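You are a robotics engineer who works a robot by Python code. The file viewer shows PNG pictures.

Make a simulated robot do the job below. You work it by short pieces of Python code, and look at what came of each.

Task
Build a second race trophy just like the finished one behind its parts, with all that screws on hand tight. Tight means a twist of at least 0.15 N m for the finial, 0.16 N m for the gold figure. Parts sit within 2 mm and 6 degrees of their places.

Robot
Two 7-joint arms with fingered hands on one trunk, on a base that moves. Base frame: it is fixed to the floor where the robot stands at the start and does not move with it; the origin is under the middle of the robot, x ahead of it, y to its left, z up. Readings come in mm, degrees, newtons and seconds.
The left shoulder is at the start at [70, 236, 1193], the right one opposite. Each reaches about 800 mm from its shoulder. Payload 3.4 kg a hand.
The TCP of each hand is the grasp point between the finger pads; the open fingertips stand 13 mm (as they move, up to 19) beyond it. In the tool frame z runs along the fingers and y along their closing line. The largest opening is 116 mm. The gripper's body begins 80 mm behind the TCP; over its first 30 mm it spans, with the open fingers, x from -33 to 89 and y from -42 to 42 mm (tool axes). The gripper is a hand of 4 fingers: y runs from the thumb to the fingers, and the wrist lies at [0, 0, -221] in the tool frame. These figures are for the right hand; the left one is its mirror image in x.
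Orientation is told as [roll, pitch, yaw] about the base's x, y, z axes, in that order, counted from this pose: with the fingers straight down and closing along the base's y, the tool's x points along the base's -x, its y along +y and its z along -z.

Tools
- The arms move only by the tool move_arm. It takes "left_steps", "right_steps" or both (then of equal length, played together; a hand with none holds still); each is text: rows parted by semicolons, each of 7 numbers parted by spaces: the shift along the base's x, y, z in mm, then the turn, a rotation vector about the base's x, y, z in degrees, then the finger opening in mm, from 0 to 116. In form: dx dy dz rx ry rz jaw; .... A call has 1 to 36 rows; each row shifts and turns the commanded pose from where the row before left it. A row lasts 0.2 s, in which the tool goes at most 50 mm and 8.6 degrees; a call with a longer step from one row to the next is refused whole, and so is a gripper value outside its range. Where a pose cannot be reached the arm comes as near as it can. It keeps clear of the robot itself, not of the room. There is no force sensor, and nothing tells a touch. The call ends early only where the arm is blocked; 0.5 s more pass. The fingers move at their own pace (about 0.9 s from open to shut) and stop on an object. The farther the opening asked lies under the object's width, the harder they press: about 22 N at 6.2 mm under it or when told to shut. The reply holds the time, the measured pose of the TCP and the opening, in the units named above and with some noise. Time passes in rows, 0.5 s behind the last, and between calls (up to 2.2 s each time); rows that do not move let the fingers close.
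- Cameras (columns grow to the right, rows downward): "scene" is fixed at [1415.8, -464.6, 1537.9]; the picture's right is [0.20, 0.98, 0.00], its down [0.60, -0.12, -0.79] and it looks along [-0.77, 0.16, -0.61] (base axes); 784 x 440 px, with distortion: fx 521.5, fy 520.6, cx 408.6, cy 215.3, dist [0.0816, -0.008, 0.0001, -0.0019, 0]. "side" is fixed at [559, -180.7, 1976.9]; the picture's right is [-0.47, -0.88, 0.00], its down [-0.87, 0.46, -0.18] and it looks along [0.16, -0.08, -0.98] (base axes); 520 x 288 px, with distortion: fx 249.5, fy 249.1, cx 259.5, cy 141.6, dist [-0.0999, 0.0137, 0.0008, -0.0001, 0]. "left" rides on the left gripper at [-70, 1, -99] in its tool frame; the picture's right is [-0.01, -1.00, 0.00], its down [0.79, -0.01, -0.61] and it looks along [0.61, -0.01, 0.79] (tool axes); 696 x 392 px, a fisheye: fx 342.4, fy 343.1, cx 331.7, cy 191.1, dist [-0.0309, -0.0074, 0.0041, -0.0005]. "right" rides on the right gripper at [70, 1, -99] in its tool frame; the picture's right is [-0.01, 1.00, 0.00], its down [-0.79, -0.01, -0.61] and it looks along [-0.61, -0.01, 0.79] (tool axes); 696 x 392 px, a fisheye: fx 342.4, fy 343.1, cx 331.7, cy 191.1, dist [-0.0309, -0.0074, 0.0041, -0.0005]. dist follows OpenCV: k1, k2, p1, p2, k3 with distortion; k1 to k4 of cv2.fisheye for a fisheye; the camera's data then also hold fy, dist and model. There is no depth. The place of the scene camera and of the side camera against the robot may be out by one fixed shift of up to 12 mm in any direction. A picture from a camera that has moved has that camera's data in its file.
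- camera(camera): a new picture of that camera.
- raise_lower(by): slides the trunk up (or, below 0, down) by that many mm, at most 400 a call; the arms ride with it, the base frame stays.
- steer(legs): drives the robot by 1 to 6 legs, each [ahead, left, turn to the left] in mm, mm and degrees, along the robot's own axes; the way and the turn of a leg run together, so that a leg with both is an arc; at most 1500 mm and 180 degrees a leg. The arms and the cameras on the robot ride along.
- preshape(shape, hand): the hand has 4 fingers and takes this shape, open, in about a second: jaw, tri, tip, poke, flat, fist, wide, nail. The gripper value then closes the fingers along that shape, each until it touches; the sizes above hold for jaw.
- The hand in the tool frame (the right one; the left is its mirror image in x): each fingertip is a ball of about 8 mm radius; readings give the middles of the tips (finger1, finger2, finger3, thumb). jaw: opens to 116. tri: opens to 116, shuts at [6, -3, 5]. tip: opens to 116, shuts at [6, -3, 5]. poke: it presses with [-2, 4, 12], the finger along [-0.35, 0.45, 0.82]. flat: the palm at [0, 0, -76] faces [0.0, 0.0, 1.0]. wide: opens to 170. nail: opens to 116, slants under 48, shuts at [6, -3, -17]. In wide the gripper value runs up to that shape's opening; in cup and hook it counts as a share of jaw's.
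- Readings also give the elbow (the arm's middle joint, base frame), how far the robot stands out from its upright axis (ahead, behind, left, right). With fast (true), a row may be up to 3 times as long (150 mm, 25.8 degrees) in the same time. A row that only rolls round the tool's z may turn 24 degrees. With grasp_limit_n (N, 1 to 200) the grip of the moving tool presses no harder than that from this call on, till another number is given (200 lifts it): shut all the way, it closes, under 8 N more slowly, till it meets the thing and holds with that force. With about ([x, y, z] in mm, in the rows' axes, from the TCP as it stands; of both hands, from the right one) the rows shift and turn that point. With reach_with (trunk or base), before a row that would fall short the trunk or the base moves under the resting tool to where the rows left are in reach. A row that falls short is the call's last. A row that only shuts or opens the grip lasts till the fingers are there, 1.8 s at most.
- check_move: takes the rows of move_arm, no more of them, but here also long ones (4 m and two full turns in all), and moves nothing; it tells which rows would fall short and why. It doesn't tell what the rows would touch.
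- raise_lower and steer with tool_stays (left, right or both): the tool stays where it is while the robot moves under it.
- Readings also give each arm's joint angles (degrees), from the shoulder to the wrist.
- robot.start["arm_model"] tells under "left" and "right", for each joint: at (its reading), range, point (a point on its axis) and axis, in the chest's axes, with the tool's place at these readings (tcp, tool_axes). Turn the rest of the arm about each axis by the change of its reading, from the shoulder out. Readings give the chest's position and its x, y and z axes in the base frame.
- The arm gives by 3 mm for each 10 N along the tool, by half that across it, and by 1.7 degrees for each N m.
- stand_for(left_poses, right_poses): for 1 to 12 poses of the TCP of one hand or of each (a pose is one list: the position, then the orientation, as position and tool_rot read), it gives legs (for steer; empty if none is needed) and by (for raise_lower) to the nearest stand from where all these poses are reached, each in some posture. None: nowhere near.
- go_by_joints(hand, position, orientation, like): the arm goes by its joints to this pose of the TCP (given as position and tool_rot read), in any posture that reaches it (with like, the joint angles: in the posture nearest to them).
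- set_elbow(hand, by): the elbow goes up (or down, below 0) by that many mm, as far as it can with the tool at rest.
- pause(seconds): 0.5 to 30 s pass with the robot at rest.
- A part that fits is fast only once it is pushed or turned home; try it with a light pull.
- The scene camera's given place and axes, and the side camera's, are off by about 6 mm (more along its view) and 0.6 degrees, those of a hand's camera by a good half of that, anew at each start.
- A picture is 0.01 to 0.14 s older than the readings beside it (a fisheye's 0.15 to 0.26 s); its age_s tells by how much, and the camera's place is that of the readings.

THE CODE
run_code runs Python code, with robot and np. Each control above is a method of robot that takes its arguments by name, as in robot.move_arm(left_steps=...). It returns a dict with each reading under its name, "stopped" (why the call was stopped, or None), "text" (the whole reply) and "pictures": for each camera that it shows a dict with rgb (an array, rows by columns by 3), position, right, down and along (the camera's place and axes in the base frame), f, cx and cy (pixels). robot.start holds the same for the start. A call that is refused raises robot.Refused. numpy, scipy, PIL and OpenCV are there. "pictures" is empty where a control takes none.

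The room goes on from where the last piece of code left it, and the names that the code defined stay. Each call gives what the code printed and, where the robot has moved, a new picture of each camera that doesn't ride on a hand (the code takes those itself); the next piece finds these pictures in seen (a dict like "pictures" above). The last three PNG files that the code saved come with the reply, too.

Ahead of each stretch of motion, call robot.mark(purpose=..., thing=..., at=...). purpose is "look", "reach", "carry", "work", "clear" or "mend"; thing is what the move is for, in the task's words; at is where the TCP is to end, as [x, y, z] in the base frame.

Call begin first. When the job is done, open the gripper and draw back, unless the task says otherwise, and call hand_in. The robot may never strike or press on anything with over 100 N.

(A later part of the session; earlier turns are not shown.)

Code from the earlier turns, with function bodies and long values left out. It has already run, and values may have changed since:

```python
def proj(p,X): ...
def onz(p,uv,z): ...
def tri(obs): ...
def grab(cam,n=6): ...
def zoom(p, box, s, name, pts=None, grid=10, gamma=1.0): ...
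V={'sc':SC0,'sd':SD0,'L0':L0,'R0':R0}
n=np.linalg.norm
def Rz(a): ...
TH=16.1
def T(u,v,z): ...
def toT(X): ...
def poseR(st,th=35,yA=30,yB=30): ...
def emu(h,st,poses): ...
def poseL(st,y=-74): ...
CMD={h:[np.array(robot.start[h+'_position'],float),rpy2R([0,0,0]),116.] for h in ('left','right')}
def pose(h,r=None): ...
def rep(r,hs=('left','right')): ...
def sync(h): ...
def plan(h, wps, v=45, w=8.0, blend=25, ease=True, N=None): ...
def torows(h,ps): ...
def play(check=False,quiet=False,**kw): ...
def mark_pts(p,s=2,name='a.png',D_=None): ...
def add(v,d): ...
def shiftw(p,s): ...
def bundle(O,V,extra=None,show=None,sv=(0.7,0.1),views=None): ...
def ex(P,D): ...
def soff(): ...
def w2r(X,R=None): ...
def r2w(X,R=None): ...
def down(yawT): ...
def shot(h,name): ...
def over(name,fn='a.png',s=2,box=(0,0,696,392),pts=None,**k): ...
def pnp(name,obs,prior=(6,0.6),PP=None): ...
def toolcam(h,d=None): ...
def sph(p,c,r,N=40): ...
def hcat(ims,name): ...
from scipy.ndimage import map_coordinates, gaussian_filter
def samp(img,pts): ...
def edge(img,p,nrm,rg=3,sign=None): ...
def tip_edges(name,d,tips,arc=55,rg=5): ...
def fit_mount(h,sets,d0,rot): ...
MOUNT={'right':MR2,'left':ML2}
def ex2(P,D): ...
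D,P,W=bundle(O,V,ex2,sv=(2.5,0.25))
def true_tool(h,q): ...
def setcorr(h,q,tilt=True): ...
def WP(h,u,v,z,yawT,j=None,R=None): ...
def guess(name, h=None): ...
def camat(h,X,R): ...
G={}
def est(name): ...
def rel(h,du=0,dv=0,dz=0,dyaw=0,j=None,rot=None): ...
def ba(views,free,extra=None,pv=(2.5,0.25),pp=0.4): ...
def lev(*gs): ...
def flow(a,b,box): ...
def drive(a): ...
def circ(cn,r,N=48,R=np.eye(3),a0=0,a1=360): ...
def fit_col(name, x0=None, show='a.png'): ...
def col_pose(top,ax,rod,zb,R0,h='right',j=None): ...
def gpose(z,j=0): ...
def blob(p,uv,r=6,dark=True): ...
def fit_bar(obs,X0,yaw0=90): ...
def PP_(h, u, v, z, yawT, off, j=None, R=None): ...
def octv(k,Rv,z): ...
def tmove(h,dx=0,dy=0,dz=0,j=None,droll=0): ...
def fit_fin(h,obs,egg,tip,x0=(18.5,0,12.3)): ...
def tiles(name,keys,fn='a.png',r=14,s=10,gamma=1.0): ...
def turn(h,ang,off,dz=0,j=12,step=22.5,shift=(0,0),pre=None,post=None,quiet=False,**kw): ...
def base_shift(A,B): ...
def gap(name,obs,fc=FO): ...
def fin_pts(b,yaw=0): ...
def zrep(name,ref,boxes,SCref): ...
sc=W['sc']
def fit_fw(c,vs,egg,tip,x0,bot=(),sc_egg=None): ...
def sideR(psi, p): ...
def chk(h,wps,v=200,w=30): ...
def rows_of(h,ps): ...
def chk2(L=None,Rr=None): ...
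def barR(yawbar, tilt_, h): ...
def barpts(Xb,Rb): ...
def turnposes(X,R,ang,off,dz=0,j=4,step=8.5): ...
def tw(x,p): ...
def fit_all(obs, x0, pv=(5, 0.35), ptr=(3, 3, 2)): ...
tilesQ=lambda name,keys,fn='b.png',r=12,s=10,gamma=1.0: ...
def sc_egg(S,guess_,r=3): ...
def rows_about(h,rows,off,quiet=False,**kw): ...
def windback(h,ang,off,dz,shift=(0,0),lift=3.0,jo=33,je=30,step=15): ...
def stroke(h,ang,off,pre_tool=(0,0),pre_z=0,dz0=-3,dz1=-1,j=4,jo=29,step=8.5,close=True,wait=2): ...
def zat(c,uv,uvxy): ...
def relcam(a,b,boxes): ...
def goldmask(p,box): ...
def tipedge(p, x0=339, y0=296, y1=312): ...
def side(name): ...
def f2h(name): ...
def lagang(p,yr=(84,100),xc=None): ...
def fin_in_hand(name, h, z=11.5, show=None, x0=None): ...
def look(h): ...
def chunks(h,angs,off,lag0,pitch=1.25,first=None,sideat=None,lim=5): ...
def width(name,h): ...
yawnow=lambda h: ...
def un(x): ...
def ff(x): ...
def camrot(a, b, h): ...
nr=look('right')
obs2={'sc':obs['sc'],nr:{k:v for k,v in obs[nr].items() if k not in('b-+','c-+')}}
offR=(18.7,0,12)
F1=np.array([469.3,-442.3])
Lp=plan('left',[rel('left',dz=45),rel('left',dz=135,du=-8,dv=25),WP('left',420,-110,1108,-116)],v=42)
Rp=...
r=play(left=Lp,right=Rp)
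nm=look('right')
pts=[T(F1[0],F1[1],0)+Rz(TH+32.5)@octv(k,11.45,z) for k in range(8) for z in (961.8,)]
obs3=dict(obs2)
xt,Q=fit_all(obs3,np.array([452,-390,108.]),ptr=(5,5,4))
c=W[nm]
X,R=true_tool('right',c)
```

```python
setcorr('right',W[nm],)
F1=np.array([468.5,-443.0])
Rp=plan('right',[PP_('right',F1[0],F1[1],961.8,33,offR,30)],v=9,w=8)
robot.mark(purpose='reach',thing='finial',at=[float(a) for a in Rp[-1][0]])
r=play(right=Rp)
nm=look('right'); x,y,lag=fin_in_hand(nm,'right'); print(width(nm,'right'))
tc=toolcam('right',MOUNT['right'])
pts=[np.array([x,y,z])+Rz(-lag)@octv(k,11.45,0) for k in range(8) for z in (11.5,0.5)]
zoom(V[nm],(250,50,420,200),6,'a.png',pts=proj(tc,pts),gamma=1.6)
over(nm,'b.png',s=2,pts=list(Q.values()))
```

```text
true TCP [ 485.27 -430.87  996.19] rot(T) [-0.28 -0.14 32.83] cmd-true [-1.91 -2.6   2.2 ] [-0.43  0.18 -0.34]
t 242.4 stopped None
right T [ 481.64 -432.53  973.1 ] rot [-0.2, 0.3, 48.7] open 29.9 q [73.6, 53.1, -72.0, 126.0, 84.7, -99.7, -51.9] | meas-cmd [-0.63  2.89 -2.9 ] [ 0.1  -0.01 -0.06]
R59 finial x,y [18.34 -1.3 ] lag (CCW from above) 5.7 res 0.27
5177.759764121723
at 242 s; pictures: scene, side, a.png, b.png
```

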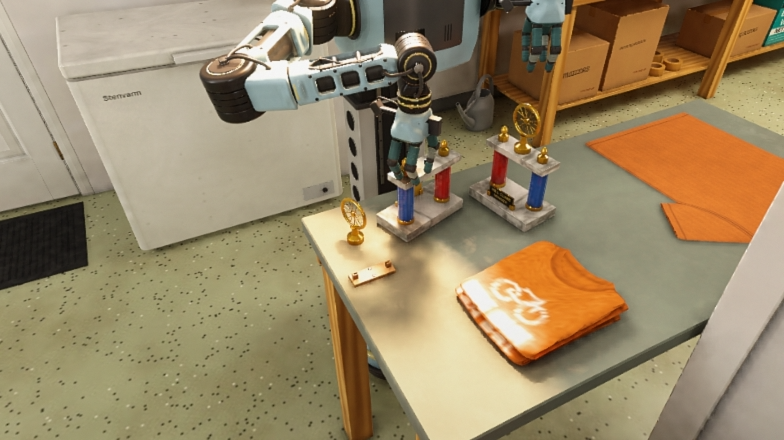

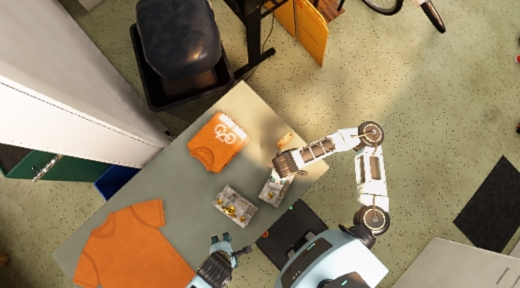

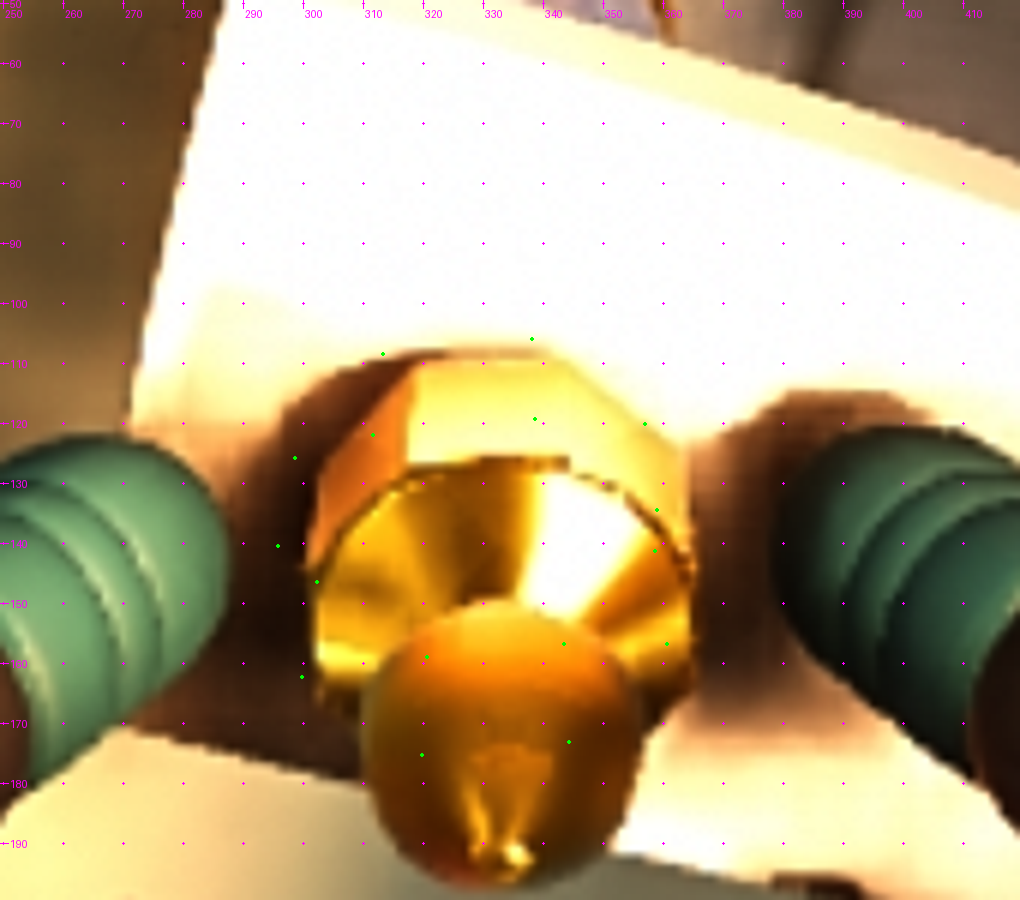

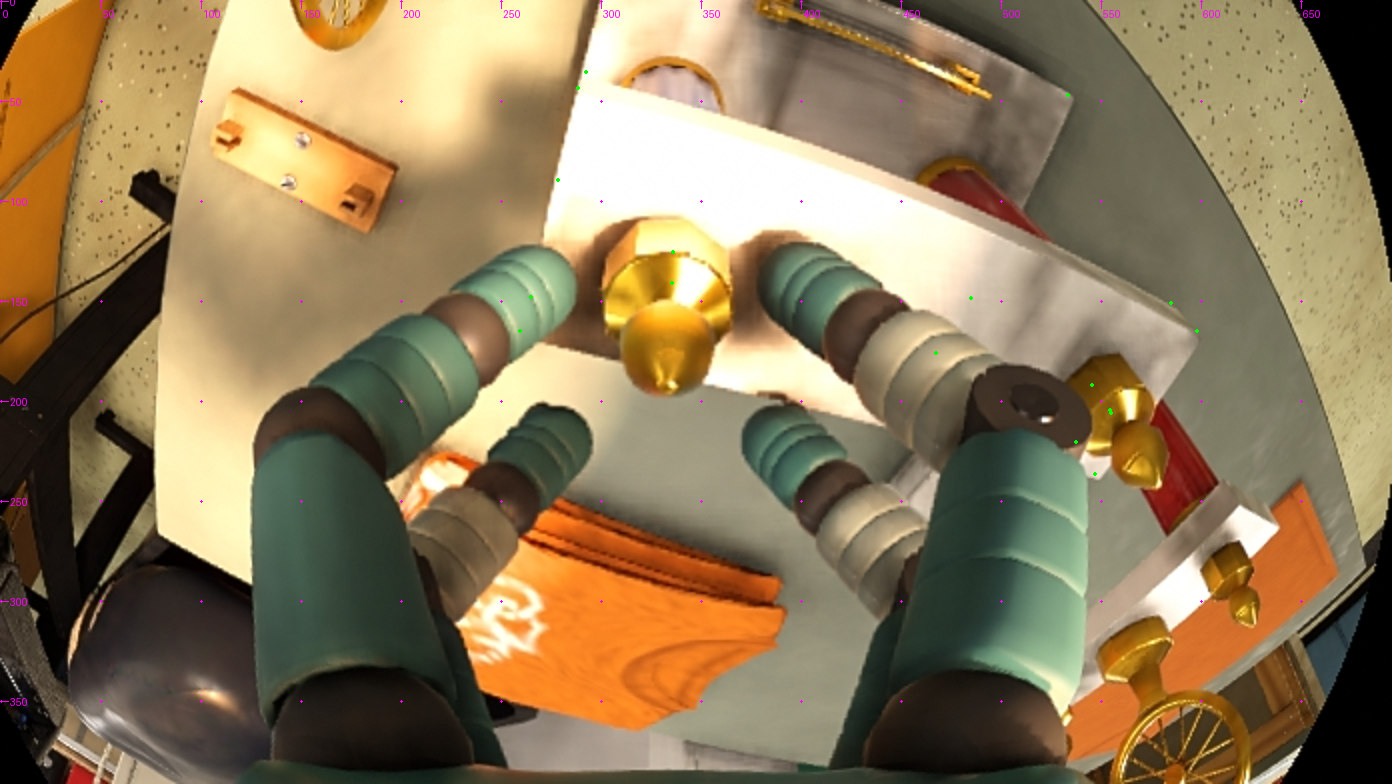

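```python
robot.mark(purpose='work',thing='finial',at=[float(a) for a in CMD['right'][0]])
r=stroke('right',-202.5,offR,pre_tool=(-0.7,0),dz0=-2.5,dz1=-0.7,jo=30)
nm=look('right'); SCp=grab('scene',4)
hcat([zoom(V[nm],(260,80,410,210),6,None,gamma=1.4),zoom(SCp,(375,140,445,200),10,None)],'a.png')
over(nm,'b.png',s=2,pts=list(Q.values()))
```

```text
t 248.9 stopped None
right T [ 448.7  -444.98  971.3 ] rot [-0.2, -0.1, -153.6] open 14.8 q [65.9, 58.4, -65.8, 134.3, 83.4, -100.8, 152.0] | meas-cmd [ 0.09  3.6  -1.5 ] [-0.27  0.4   0.14]
[[18.8, 16.6, 4.0], [-19.2, 4.5, 0.5], [-19.0, -4.7, 1.5], [19.4, -13.8, 4.3]]
at 249 s; pictures: scene, side, a.png, b.png
```

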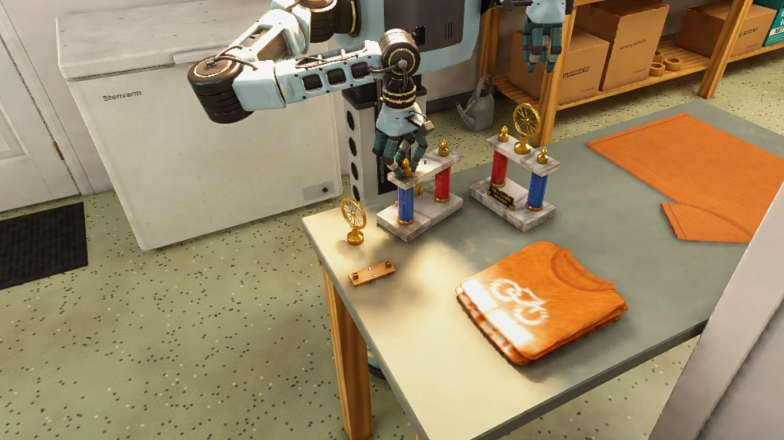

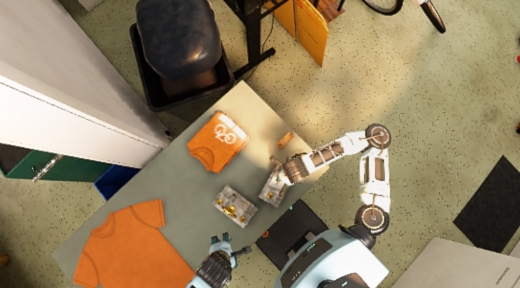

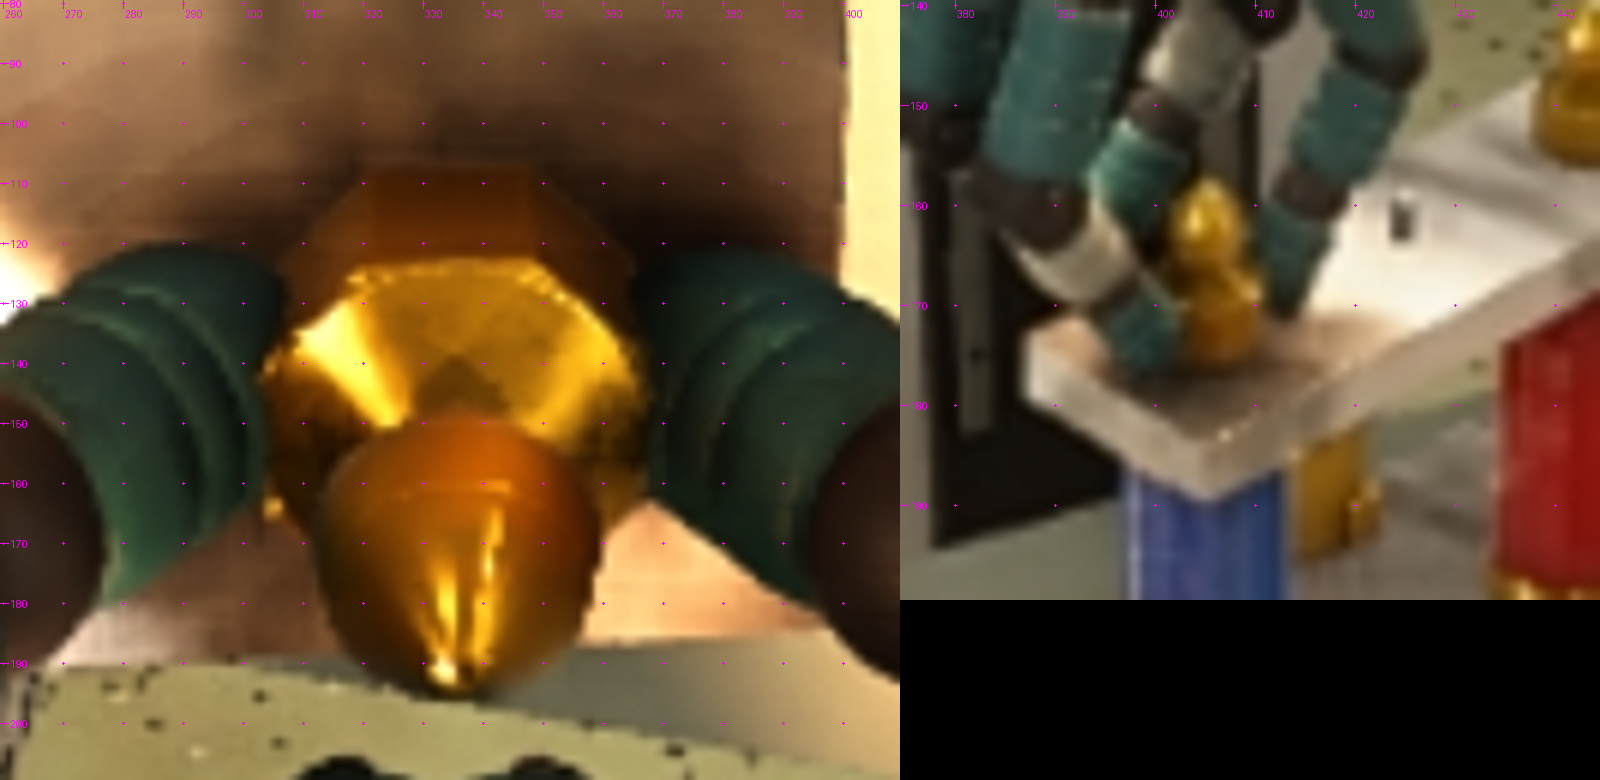

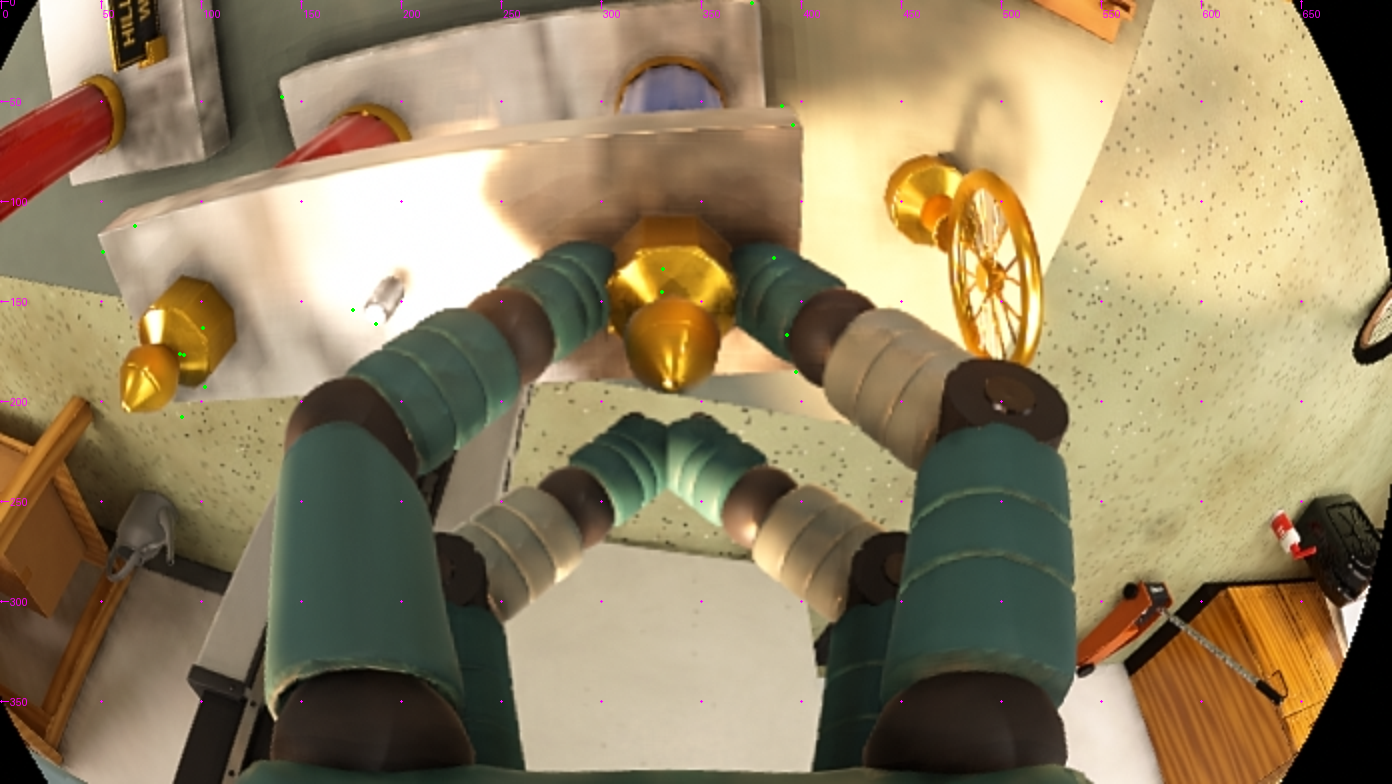

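```python
n_prev=nm
r=windback('right',225,offR,2.3)
nm=look('right'); SC2=grab('scene',6)
hcat([zoom(V[nm],(260,80,410,210),6,None,gamma=1.4),zoom(SC2,(375,140,445,200),10,None)],'a.png')
print(yawnow('right'))
```

```text
t 253.1 stopped None
right T [ 477.73 -427.34  972.9 ] rot [-0.2, 0.3, 71.3] open 28.5 q [73.1, 52.3, -71.9, 126.8, 84.2, -100.0, -73.0] | meas-cmd [-0.04  2.43 -2.2 ] [0.1  0.03 0.04]
[[18.5, 23.3, 5.2], [-18.7, 22.7, 5.7], [-19.1, -23.3, 4.6], [17.6, -23.1, 5.4]]
55.160396319229584
at 253 s; pictures: scene, side, a.png
```

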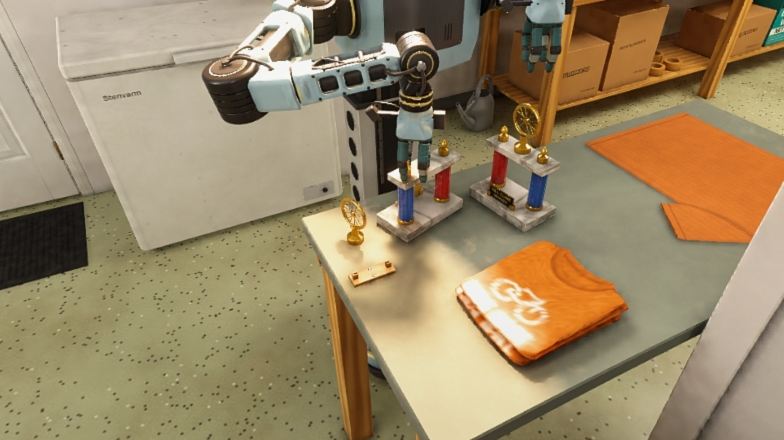

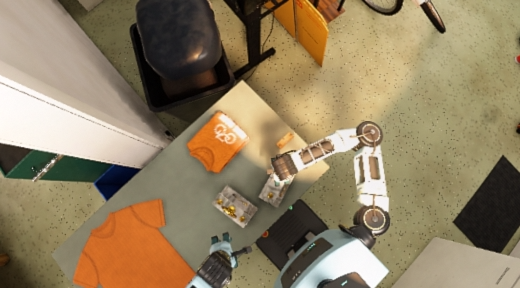

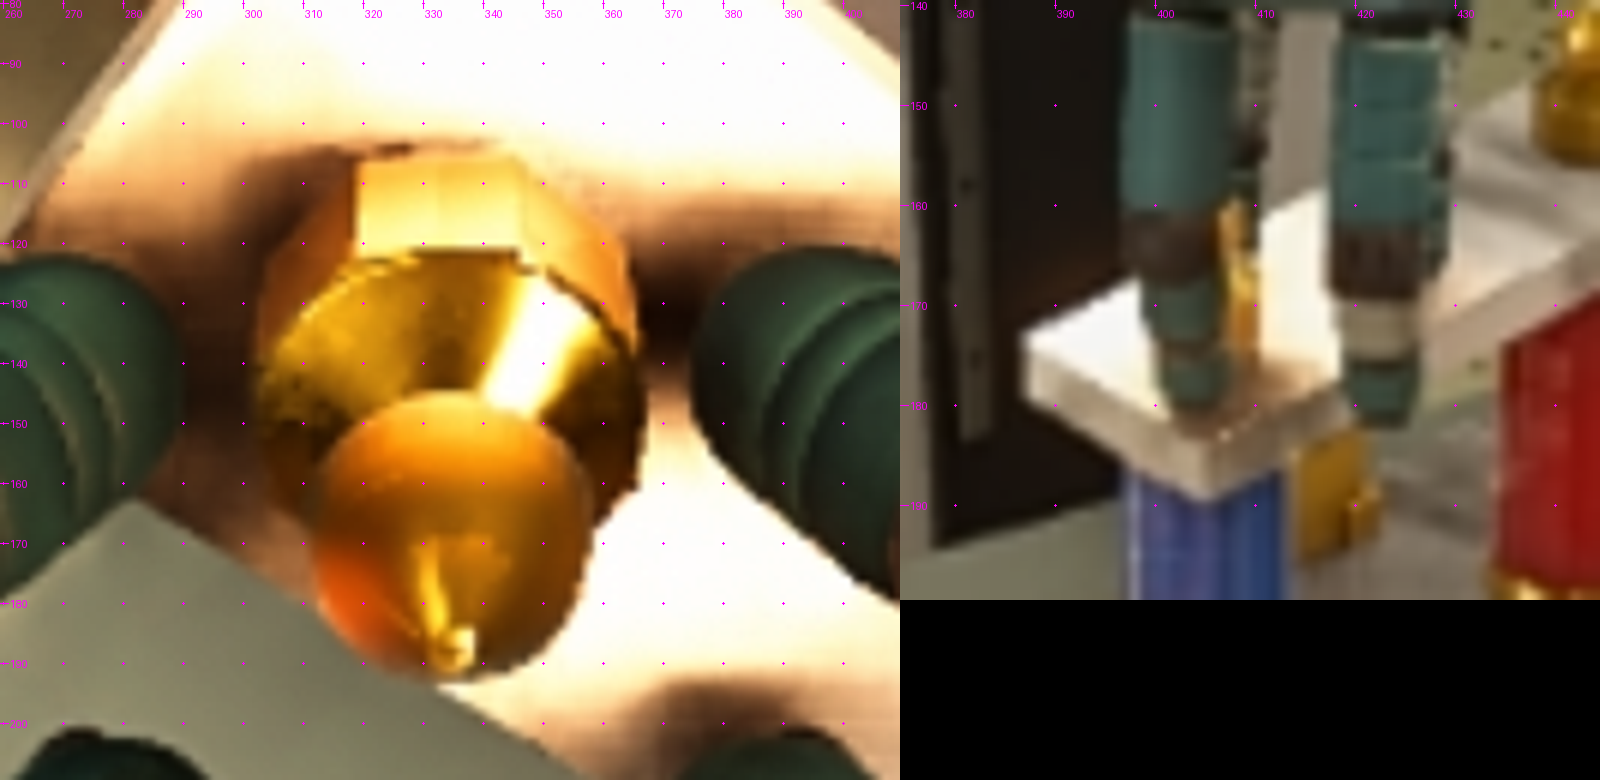

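```python
from scipy.optimize import minimize
from scipy.ndimage import map_coordinates
def fin2(name,h='right',show=None,HP=12.5,z0=12):
    tc=toolcam(h,MOUNT[h]); s_=1 if h=='right' else -1
    a=np.log(V[name]['rgb'].astype(float)+25); gx=[gaussian_filter(a[...,c],0.8,order=(0,1)) for c in range(3)]; gy=[gaussian_filter(a[...,c],0.8,order=(1,0)) for c in range(3)]
    def segs(x):
        b=[np.array([x[0],x[1],x[2]])+Rz(x[3])@np.array([s_*11.45*np.cos(t),11.45*np.sin(t),0]) for t in np.radians([-112.5,-67.5,-22.5,22.5,67.5,112.5])]
        t=[p-[0,0,HP] for p in b]; pb=proj(tc,b); pt=proj(tc,t)
        return [(pb[i],pb[i+1]) for i in (1,2,3)]+[(pb[i],pt[i]) for i in (1,2,3,4)]+[(pt[i],pt[i+1]) for i in (0,1,2,3,4)]
    def sc_(x):
        s=0
        for p,q in segs(x):
            d=q-p; L=n(d); nn=np.array([-d[1],d[0]])/L; pts=p+np.linspace(0.12,0.88,9)[:,None]*d
            g=np.sqrt(sum((map_coordinates(gx[c],pts[:,::-1].T,order=1)*nn[0]+map_coordinates(gy[c],pts[:,::-1].T,order=1)*nn[1])**2 for c in range(3)))
            s+=np.mean(np.sqrt(g+0.002))
        return -s+((x[2]-z0)/8)**2*0.1
    c=[(sc_(x),x) for x in [np.array([s_*(18.7+dx),dy,z0,l]) for dx in np.arange(-3,3.1,0.75) for dy in (-1.5,-0.75,0,0.75,1.5) for l in np.arange(-20,21,5.)]]
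    c.sort(key=lambda t:t[0]); best=min([minimize(sc_,x,method='Nelder-Mead',options=dict(initial_simplex=np.vstack([x,x+np.diag([0.4,0.4,1,3])]),xatol=0.02,fatol=1e-4)) for _,x in c[:4]],key=lambda s:s.fun)
    x=best.x; lag=-((x[3]+22.5)%45-22.5); print(name,'x,y,z',x[:3].round(2),'lag',round(lag,1),'score',round(-best.fun,2))
    im=zoom(V[name],(270,85,400,205),6,None,pts=[p for s in segs(x) for p in s],gamma=1.3)
    return x,lag,im
ims=[fin2(k)[2] for k in ('R59',n_prev,nm)]
hcat(ims,'a.png')
```

```text
R59 x,y,z [18.02  0.2   9.99] lag 2.6 score 5.88
R60 x,y,z [17.73  1.09 12.33] lag 1.8 score 5.41
R61 x,y,z [19.57  0.54  9.6 ] lag 2.6 score 6.02
at 253 s; pictures: none, as the robot has not moved
```

```python
import os
print([i.size for i in ims], os.getcwd())
hcat([i.resize((520,480)) for i in ims],'c.png')
```

```text
[(780, 720), (780, 720), (780, 720)] /workdir/runs/start0
at 253 s; pictures: c.png
```

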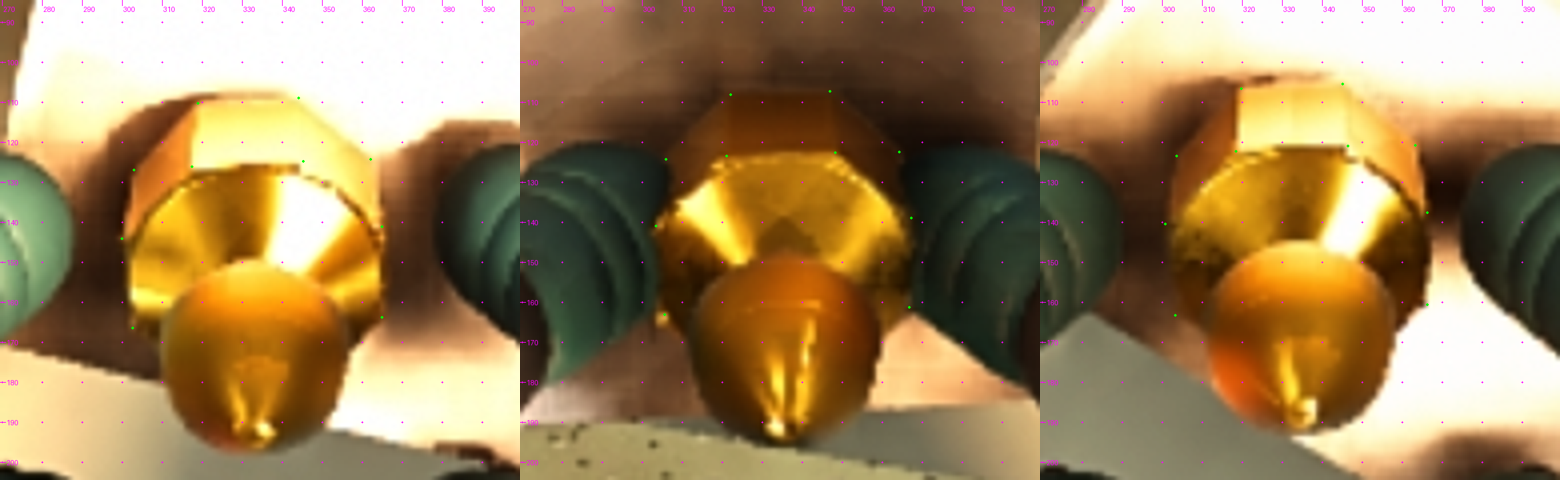

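```python
SE=[SCp]
r=stroke('right',-225,offR,pre_tool=(0.2,0),dz0=-2.0,dz1=-0.7,jo=30)
nm=look('right'); SE.append(grab('scene',6)); x,lag,im=fin2(nm)
print('egg flow',flow(SE[0],SE[-1],(401,155,410,165)),'base',flow(SE[0],SE[-1],(398,228,416,244)),flow(SE[0],SE[-1],(452,192,468,212)))
hcat([im,zoom(SE[-1],(375,140,445,200),10,None)],'a.png')
```

```text
t 260.2 stopped None
right T [ 449.48 -446.25  972.2 ] rot [-0.1, -0.1, -153.7] open 13.4 q [67.0, 58.7, -66.0, 134.4, 84.4, -100.9, 152.3] | meas-cmd [ 0.98  2.5  -0.2 ] [-0.36  0.36  0.04]
[[19.2, 13.4, 4.1], [-19.2, 4.9, 1.2], [-19.3, -4.2, 0.1], [18.1, -12.8, 3.2]]
R62 x,y,z [15.03  0.05 19.44] lag 3.8 score 5.08
egg flow [-0.16  0.29] base [0.03 0.09] [0.02 0.21]
at 260 s; pictures: scene, side, a.png
```

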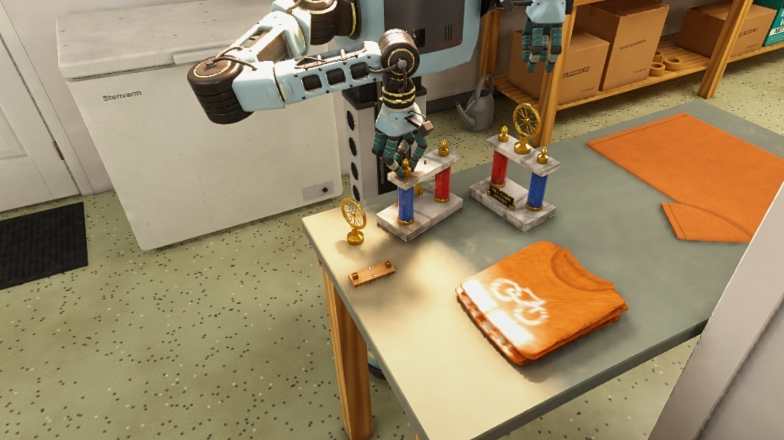

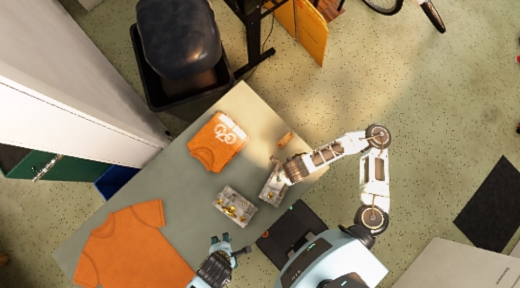

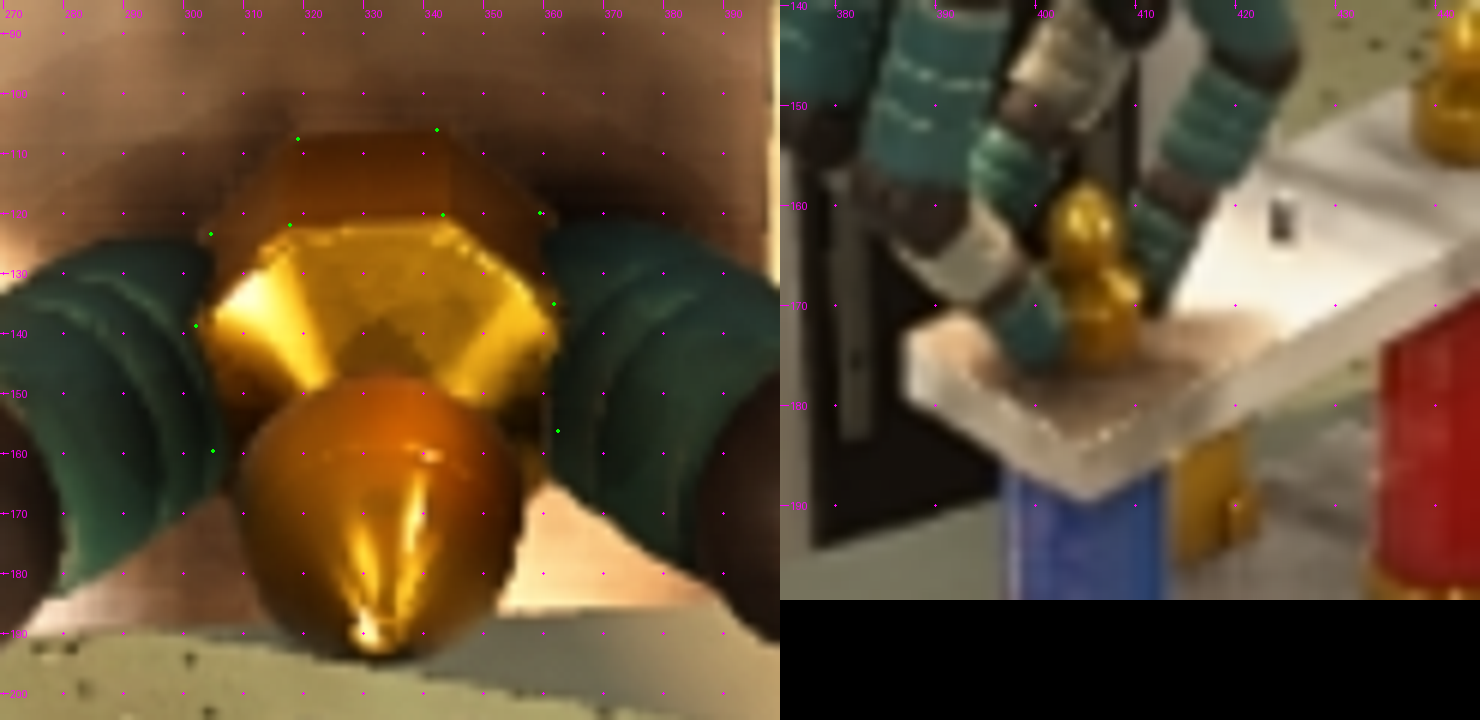

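```python
r=windback('right',225,offR,0.7)
nm=look('right'); x,lag,im=fin2(nm,z0=10); SC2=grab('scene',6)
hcat([im,zoom(SC2,(375,140,445,200),10,None)],'a.png')
```

```text
t 264.4 stopped None
right T [ 477.25 -427.93  970.6 ] rot [-0.2, 0.2, 71.3] open 30.0 q [73.2, 52.3, -71.9, 126.8, 84.3, -100.1, -73.0] | meas-cmd [-0.41  2.01 -2.5 ] [ 0.19 -0.    0.04]
[[18.6, 22.9, 5.4], [-18.7, 23.2, 4.6], [-19.3, -23.6, 5.3], [17.4, -22.3, 5.3]]
R63 x,y,z [19.31 -0.21  9.66] lag 4.0 score 5.76
at 264 s; pictures: scene, side, a.png
```

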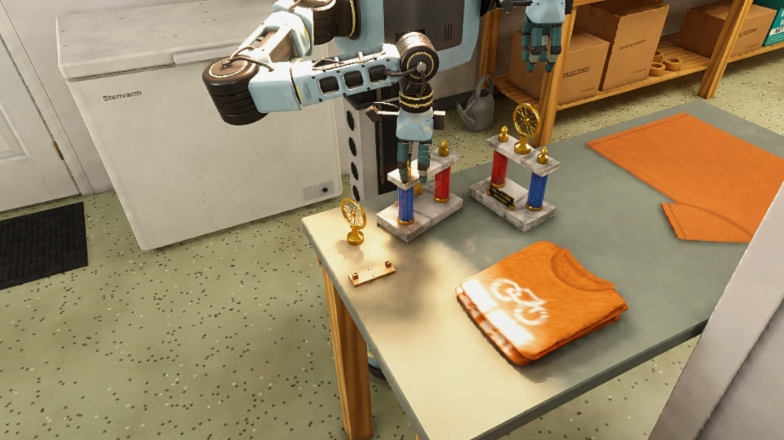

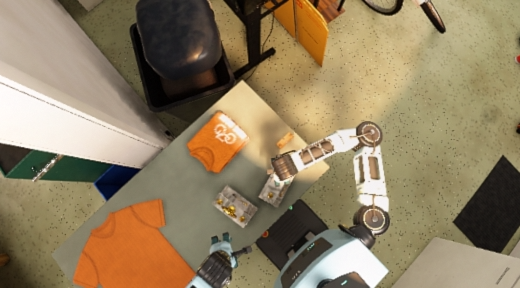

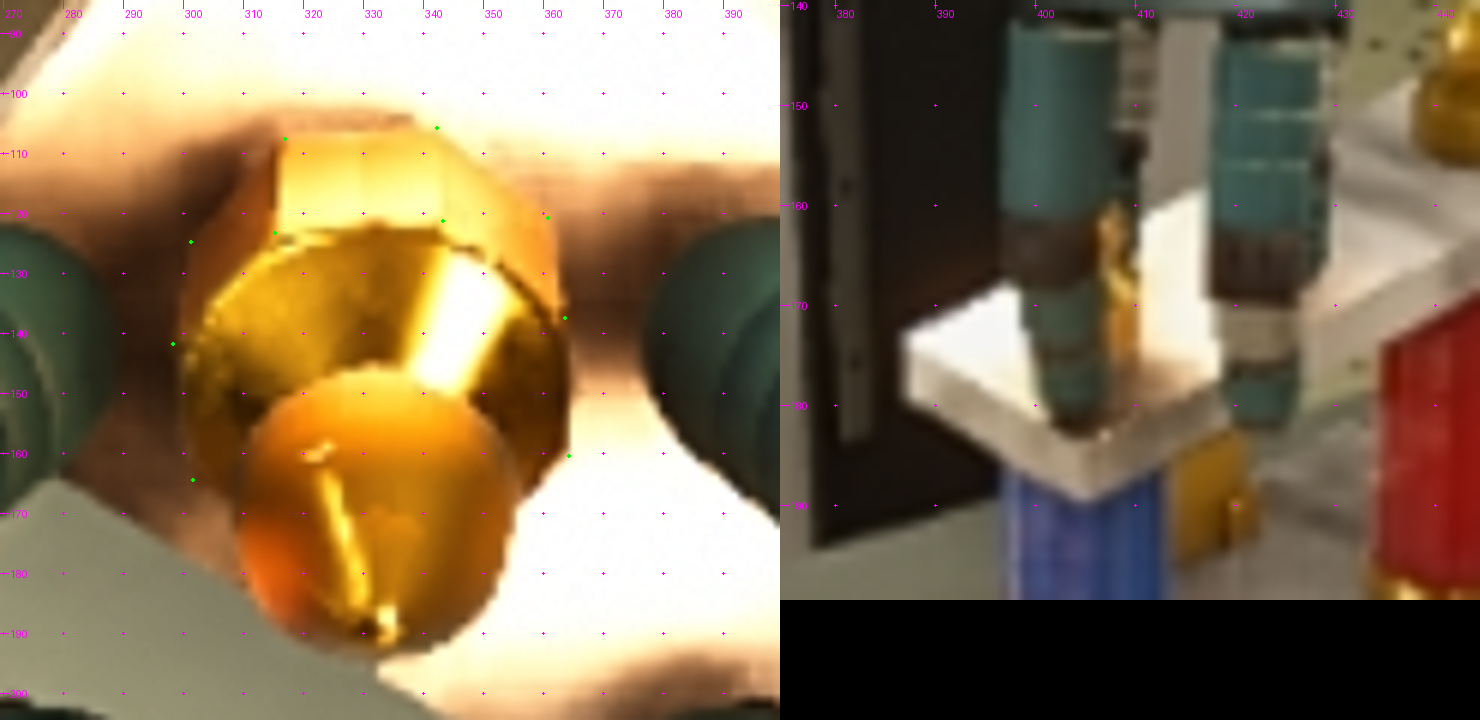

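```python
def endlook():
    nm=look('right'); SE.append(grab('scene',8)); x,lag,im=fin2(nm,z0=11)
    b=(flow(SE[0],SE[-1],(398,228,416,244))+flow(SE[0],SE[-1],(452,192,468,212)))/2
    print('egg flow',flow(SE[0],SE[-1],(401,155,410,165)).round(2),'base',b.round(2))
    hcat([im,zoom(SE[-1],(375,140,445,200),10,None)],'a.png'); return nm,x,lag
r=stroke('right',-225,offR,pre_tool=(0.3,0),dz0=-1.0,dz1=-0.7,jo=30)
nm,x,lag=endlook()
```

```text
t 271.4 stopped None
right T [ 449.   -446.11  970.8 ] rot [-0.1, 0.1, -153.6] open 20.4 q [65.9, 58.5, -65.4, 134.5, 83.6, -101.0, 152.0] | meas-cmd [ 0.67  2.89 -0.6 ] [-0.27  0.18  0.14]
[[19.2, 14.6, 3.3], [-18.9, 5.9, 0.1], [-19.2, -4.3, -1.3], [18.1, -14.8, 3.4]]
R64 x,y,z [17.15  0.22 13.78] lag 2.9 score 5.56
egg flow [-0.19  0.66] base [-0.09  0.14]
at 271 s; pictures: scene, side, a.png
```

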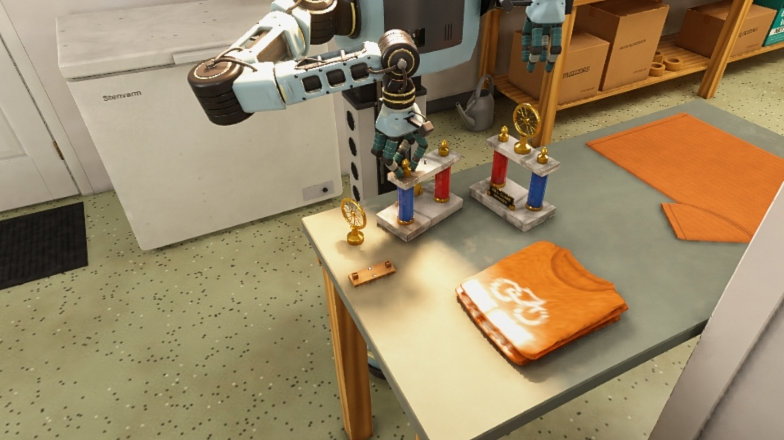

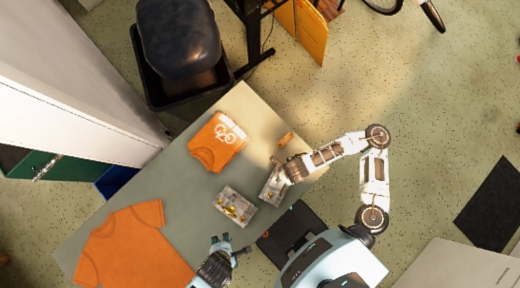

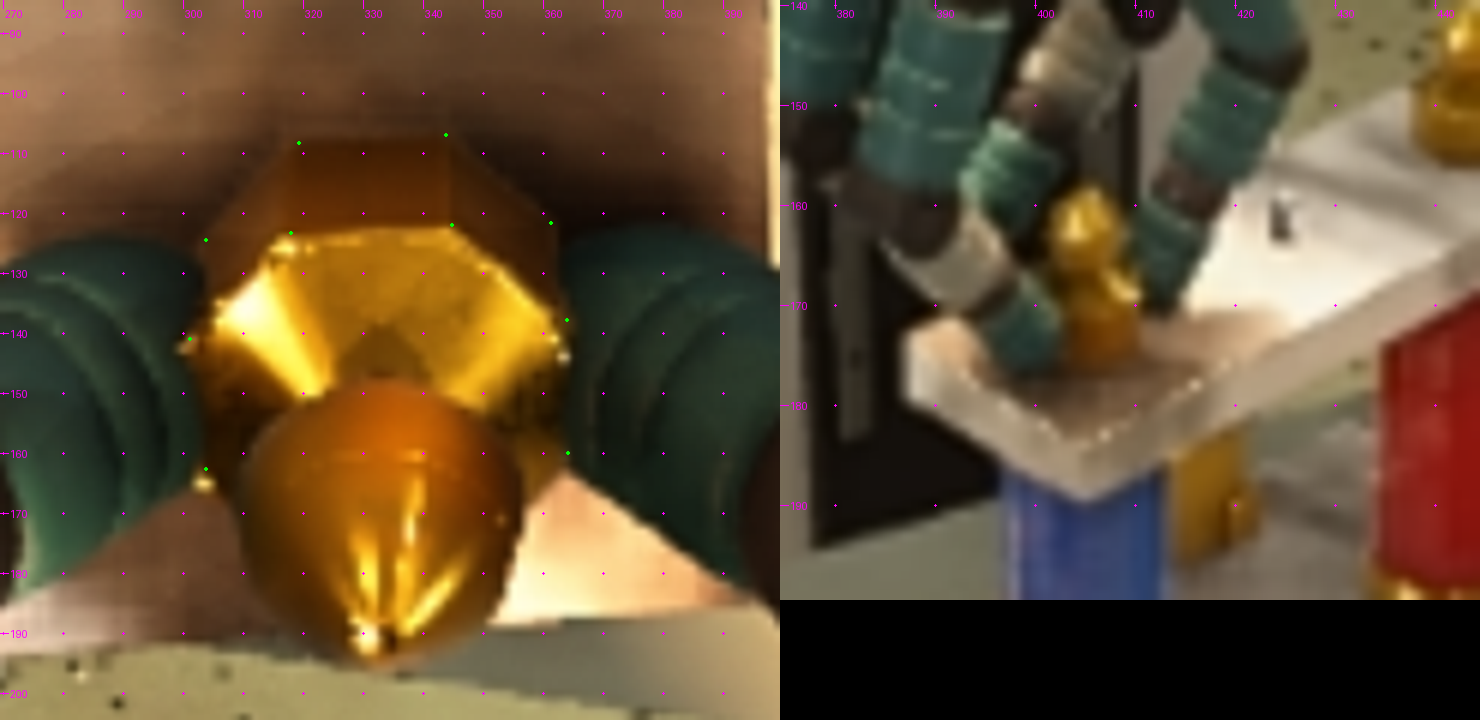

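```python
r=windback('right',225,offR,1.3,shift=tuple(toT(Rz(TH+55)@np.array([0,0,0]))[:2]))
nm=look('right'); x,lag,im0=fin2(nm,z0=11)
if abs(x[0]+0.42*(x[2]-11)-18.7)<1.5 and abs(x[1])<1.5 and abs(lag)<9:
    r=stroke('right',-225,offR,pre_tool=(0,0),dz0=-1.0,dz1=-0.7,jo=30)
    nm,x,lag=endlook()
im0.save('b.png')
```

```text
t 275.6 stopped None
right T [ 478.74 -428.16  971.5 ] rot [0.0, 0.3, 71.5] open 28.7 q [72.3, 52.3, -71.2, 126.8, 84.1, -100.4, -73.4] | meas-cmd [ 1.26  2.03 -1.2 ] [0.16 0.22 0.24]
[[18.7, 20.7, 4.9], [-18.8, 23.1, 5.1], [-18.6, -23.7, 5.0], [18.0, -23.0, 5.8]]
R65 x,y,z [18.27  0.13  9.79] lag 4.6 score 5.8
t 282.5 stopped None
right T [ 447.89 -445.27  971.  ] rot [-0.4, 0.1, -153.6] open 13.8 q [66.9, 58.8, -65.6, 134.7, 84.5, -100.9, 152.1] | meas-cmd [-0.44  3.73 -0.  ] [0.   0.31 0.14]
[[19.4, 14.9, 4.1], [-19.5, 7.7, 2.6], [-18.2, -6.8, 1.3], [18.2, -15.4, 4.8]]
R66 x,y,z [18.9   1.16 13.15] lag 4.7 score 5.43
egg flow [-0.16  0.69] base [-0.15  0.12]
at 283 s; pictures: scene, side, a.png, b.png
```

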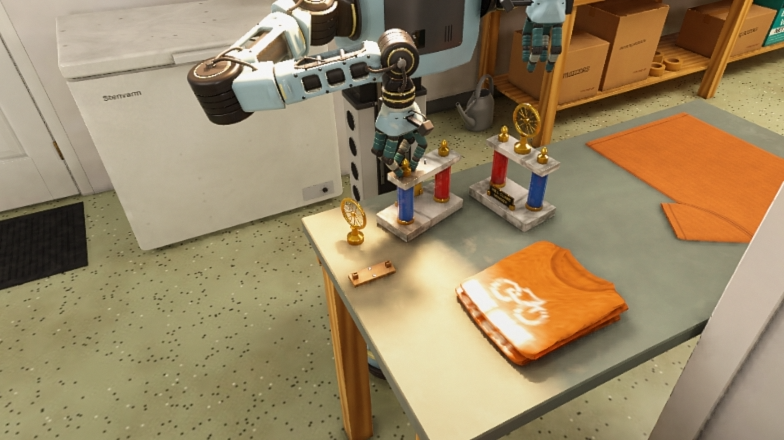

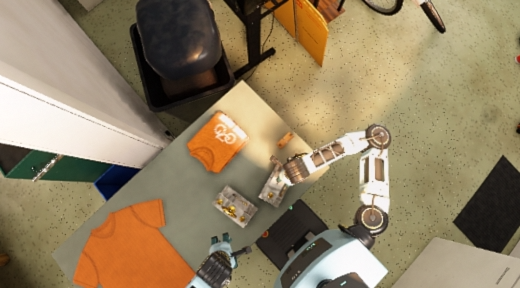

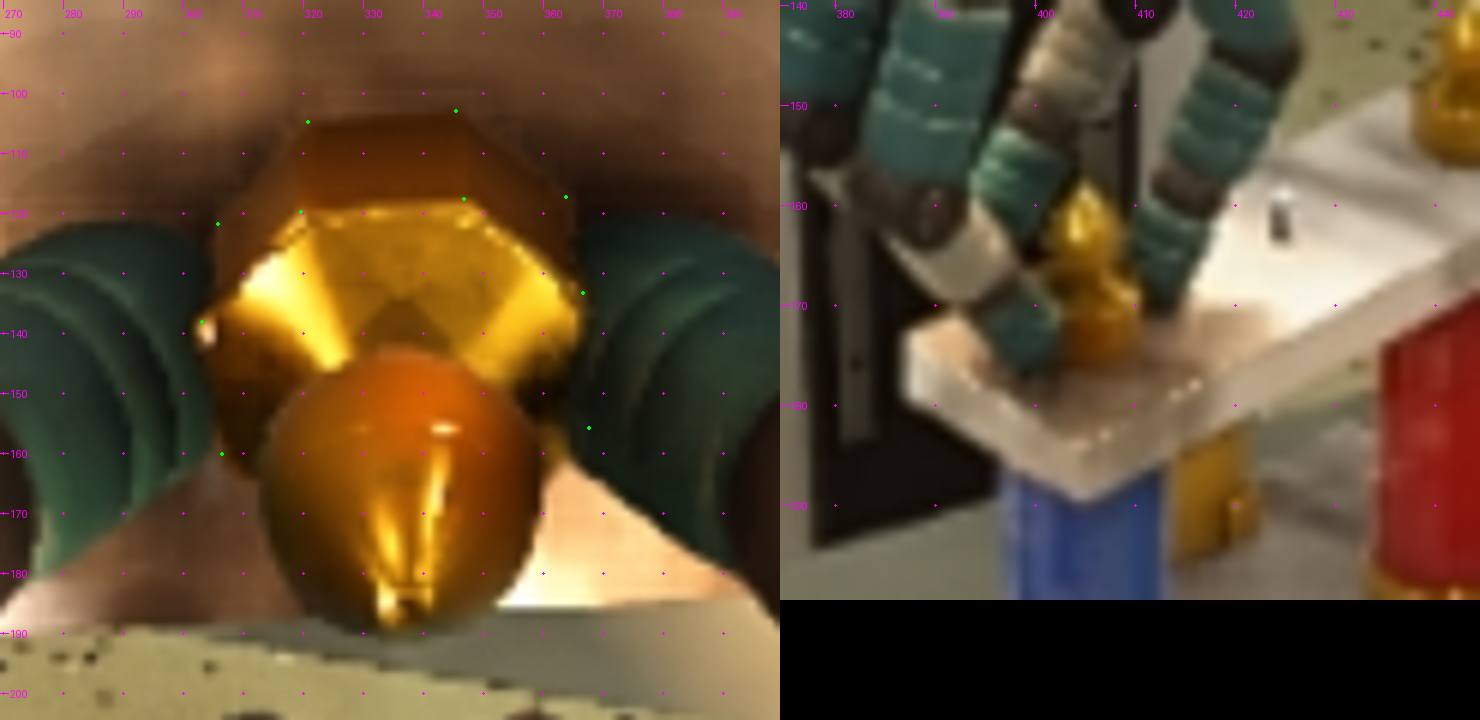

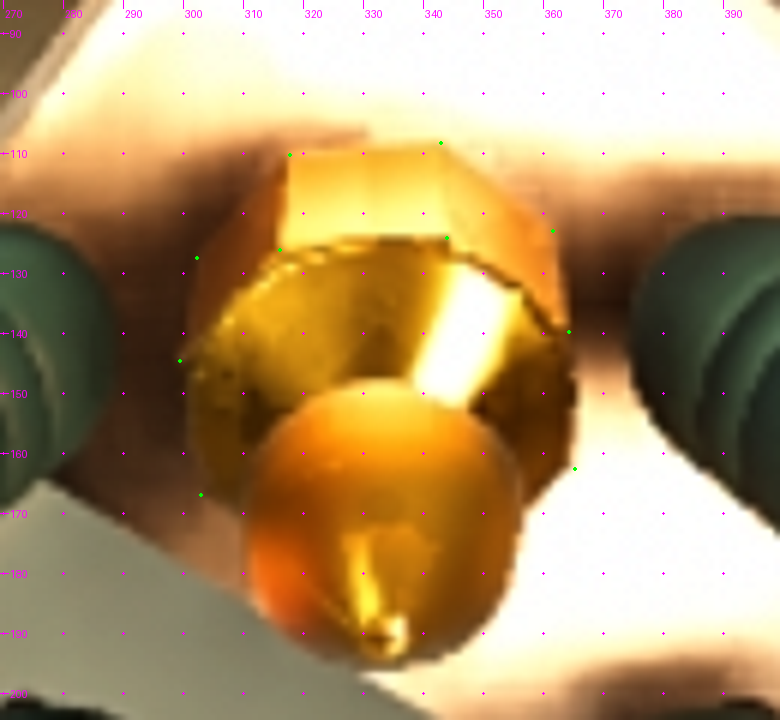

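```python
r=windback('right',225,offR,1.3)
nm=look('right'); x,lag,im0=fin2(nm,z0=11)
xe=x[0]+0.42*(x[2]-11)
if abs(xe-18.7)<1.5 and abs(x[1])<1.5 and abs(lag)<9:
    r=stroke('right',-225,offR,pre_tool=(0,0),dz0=-1.0,dz1=-0.7,jo=30)
    nm,x,lag=endlook()
im0.save('b.png')
```

```text
t 286.8 stopped None
right T [ 479.   -428.33  972.8 ] rot [-0.2, 0.2, 71.8] open 29.8 q [71.8, 52.4, -71.1, 127.1, 83.5, -100.2, -73.6] | meas-cmd [1.52 1.85 0.5 ] [ 0.19 -0.    0.54]
[[18.7, 23.1, 5.0], [-19.1, 22.4, 4.3], [-19.3, -23.2, 4.2], [18.1, -23.2, 4.7]]
R67 x,y,z [18.62  0.44 11.89] lag 5.6 score 5.89
t 293.7 stopped None
right T [ 448.72 -446.34  970.9 ] rot [-0.3, 0.1, -153.6] open 12.1 q [66.0, 58.7, -65.1, 134.7, 84.0, -100.9, 152.1] | meas-cmd [0.4  2.65 0.3 ] [-0.09  0.27  0.14]
[[18.6, 12.9, 3.9], [-19.4, 4.7, 1.5], [-18.4, -3.1, 0.6], [18.1, -11.9, 3.2]]
R68 x,y,z [18.86  1.32 13.02] lag 1.8 score 4.83
egg flow [-0.36  0.97] base [-0.11  0.24]
at 294 s; pictures: scene, side, a.png, b.png
```

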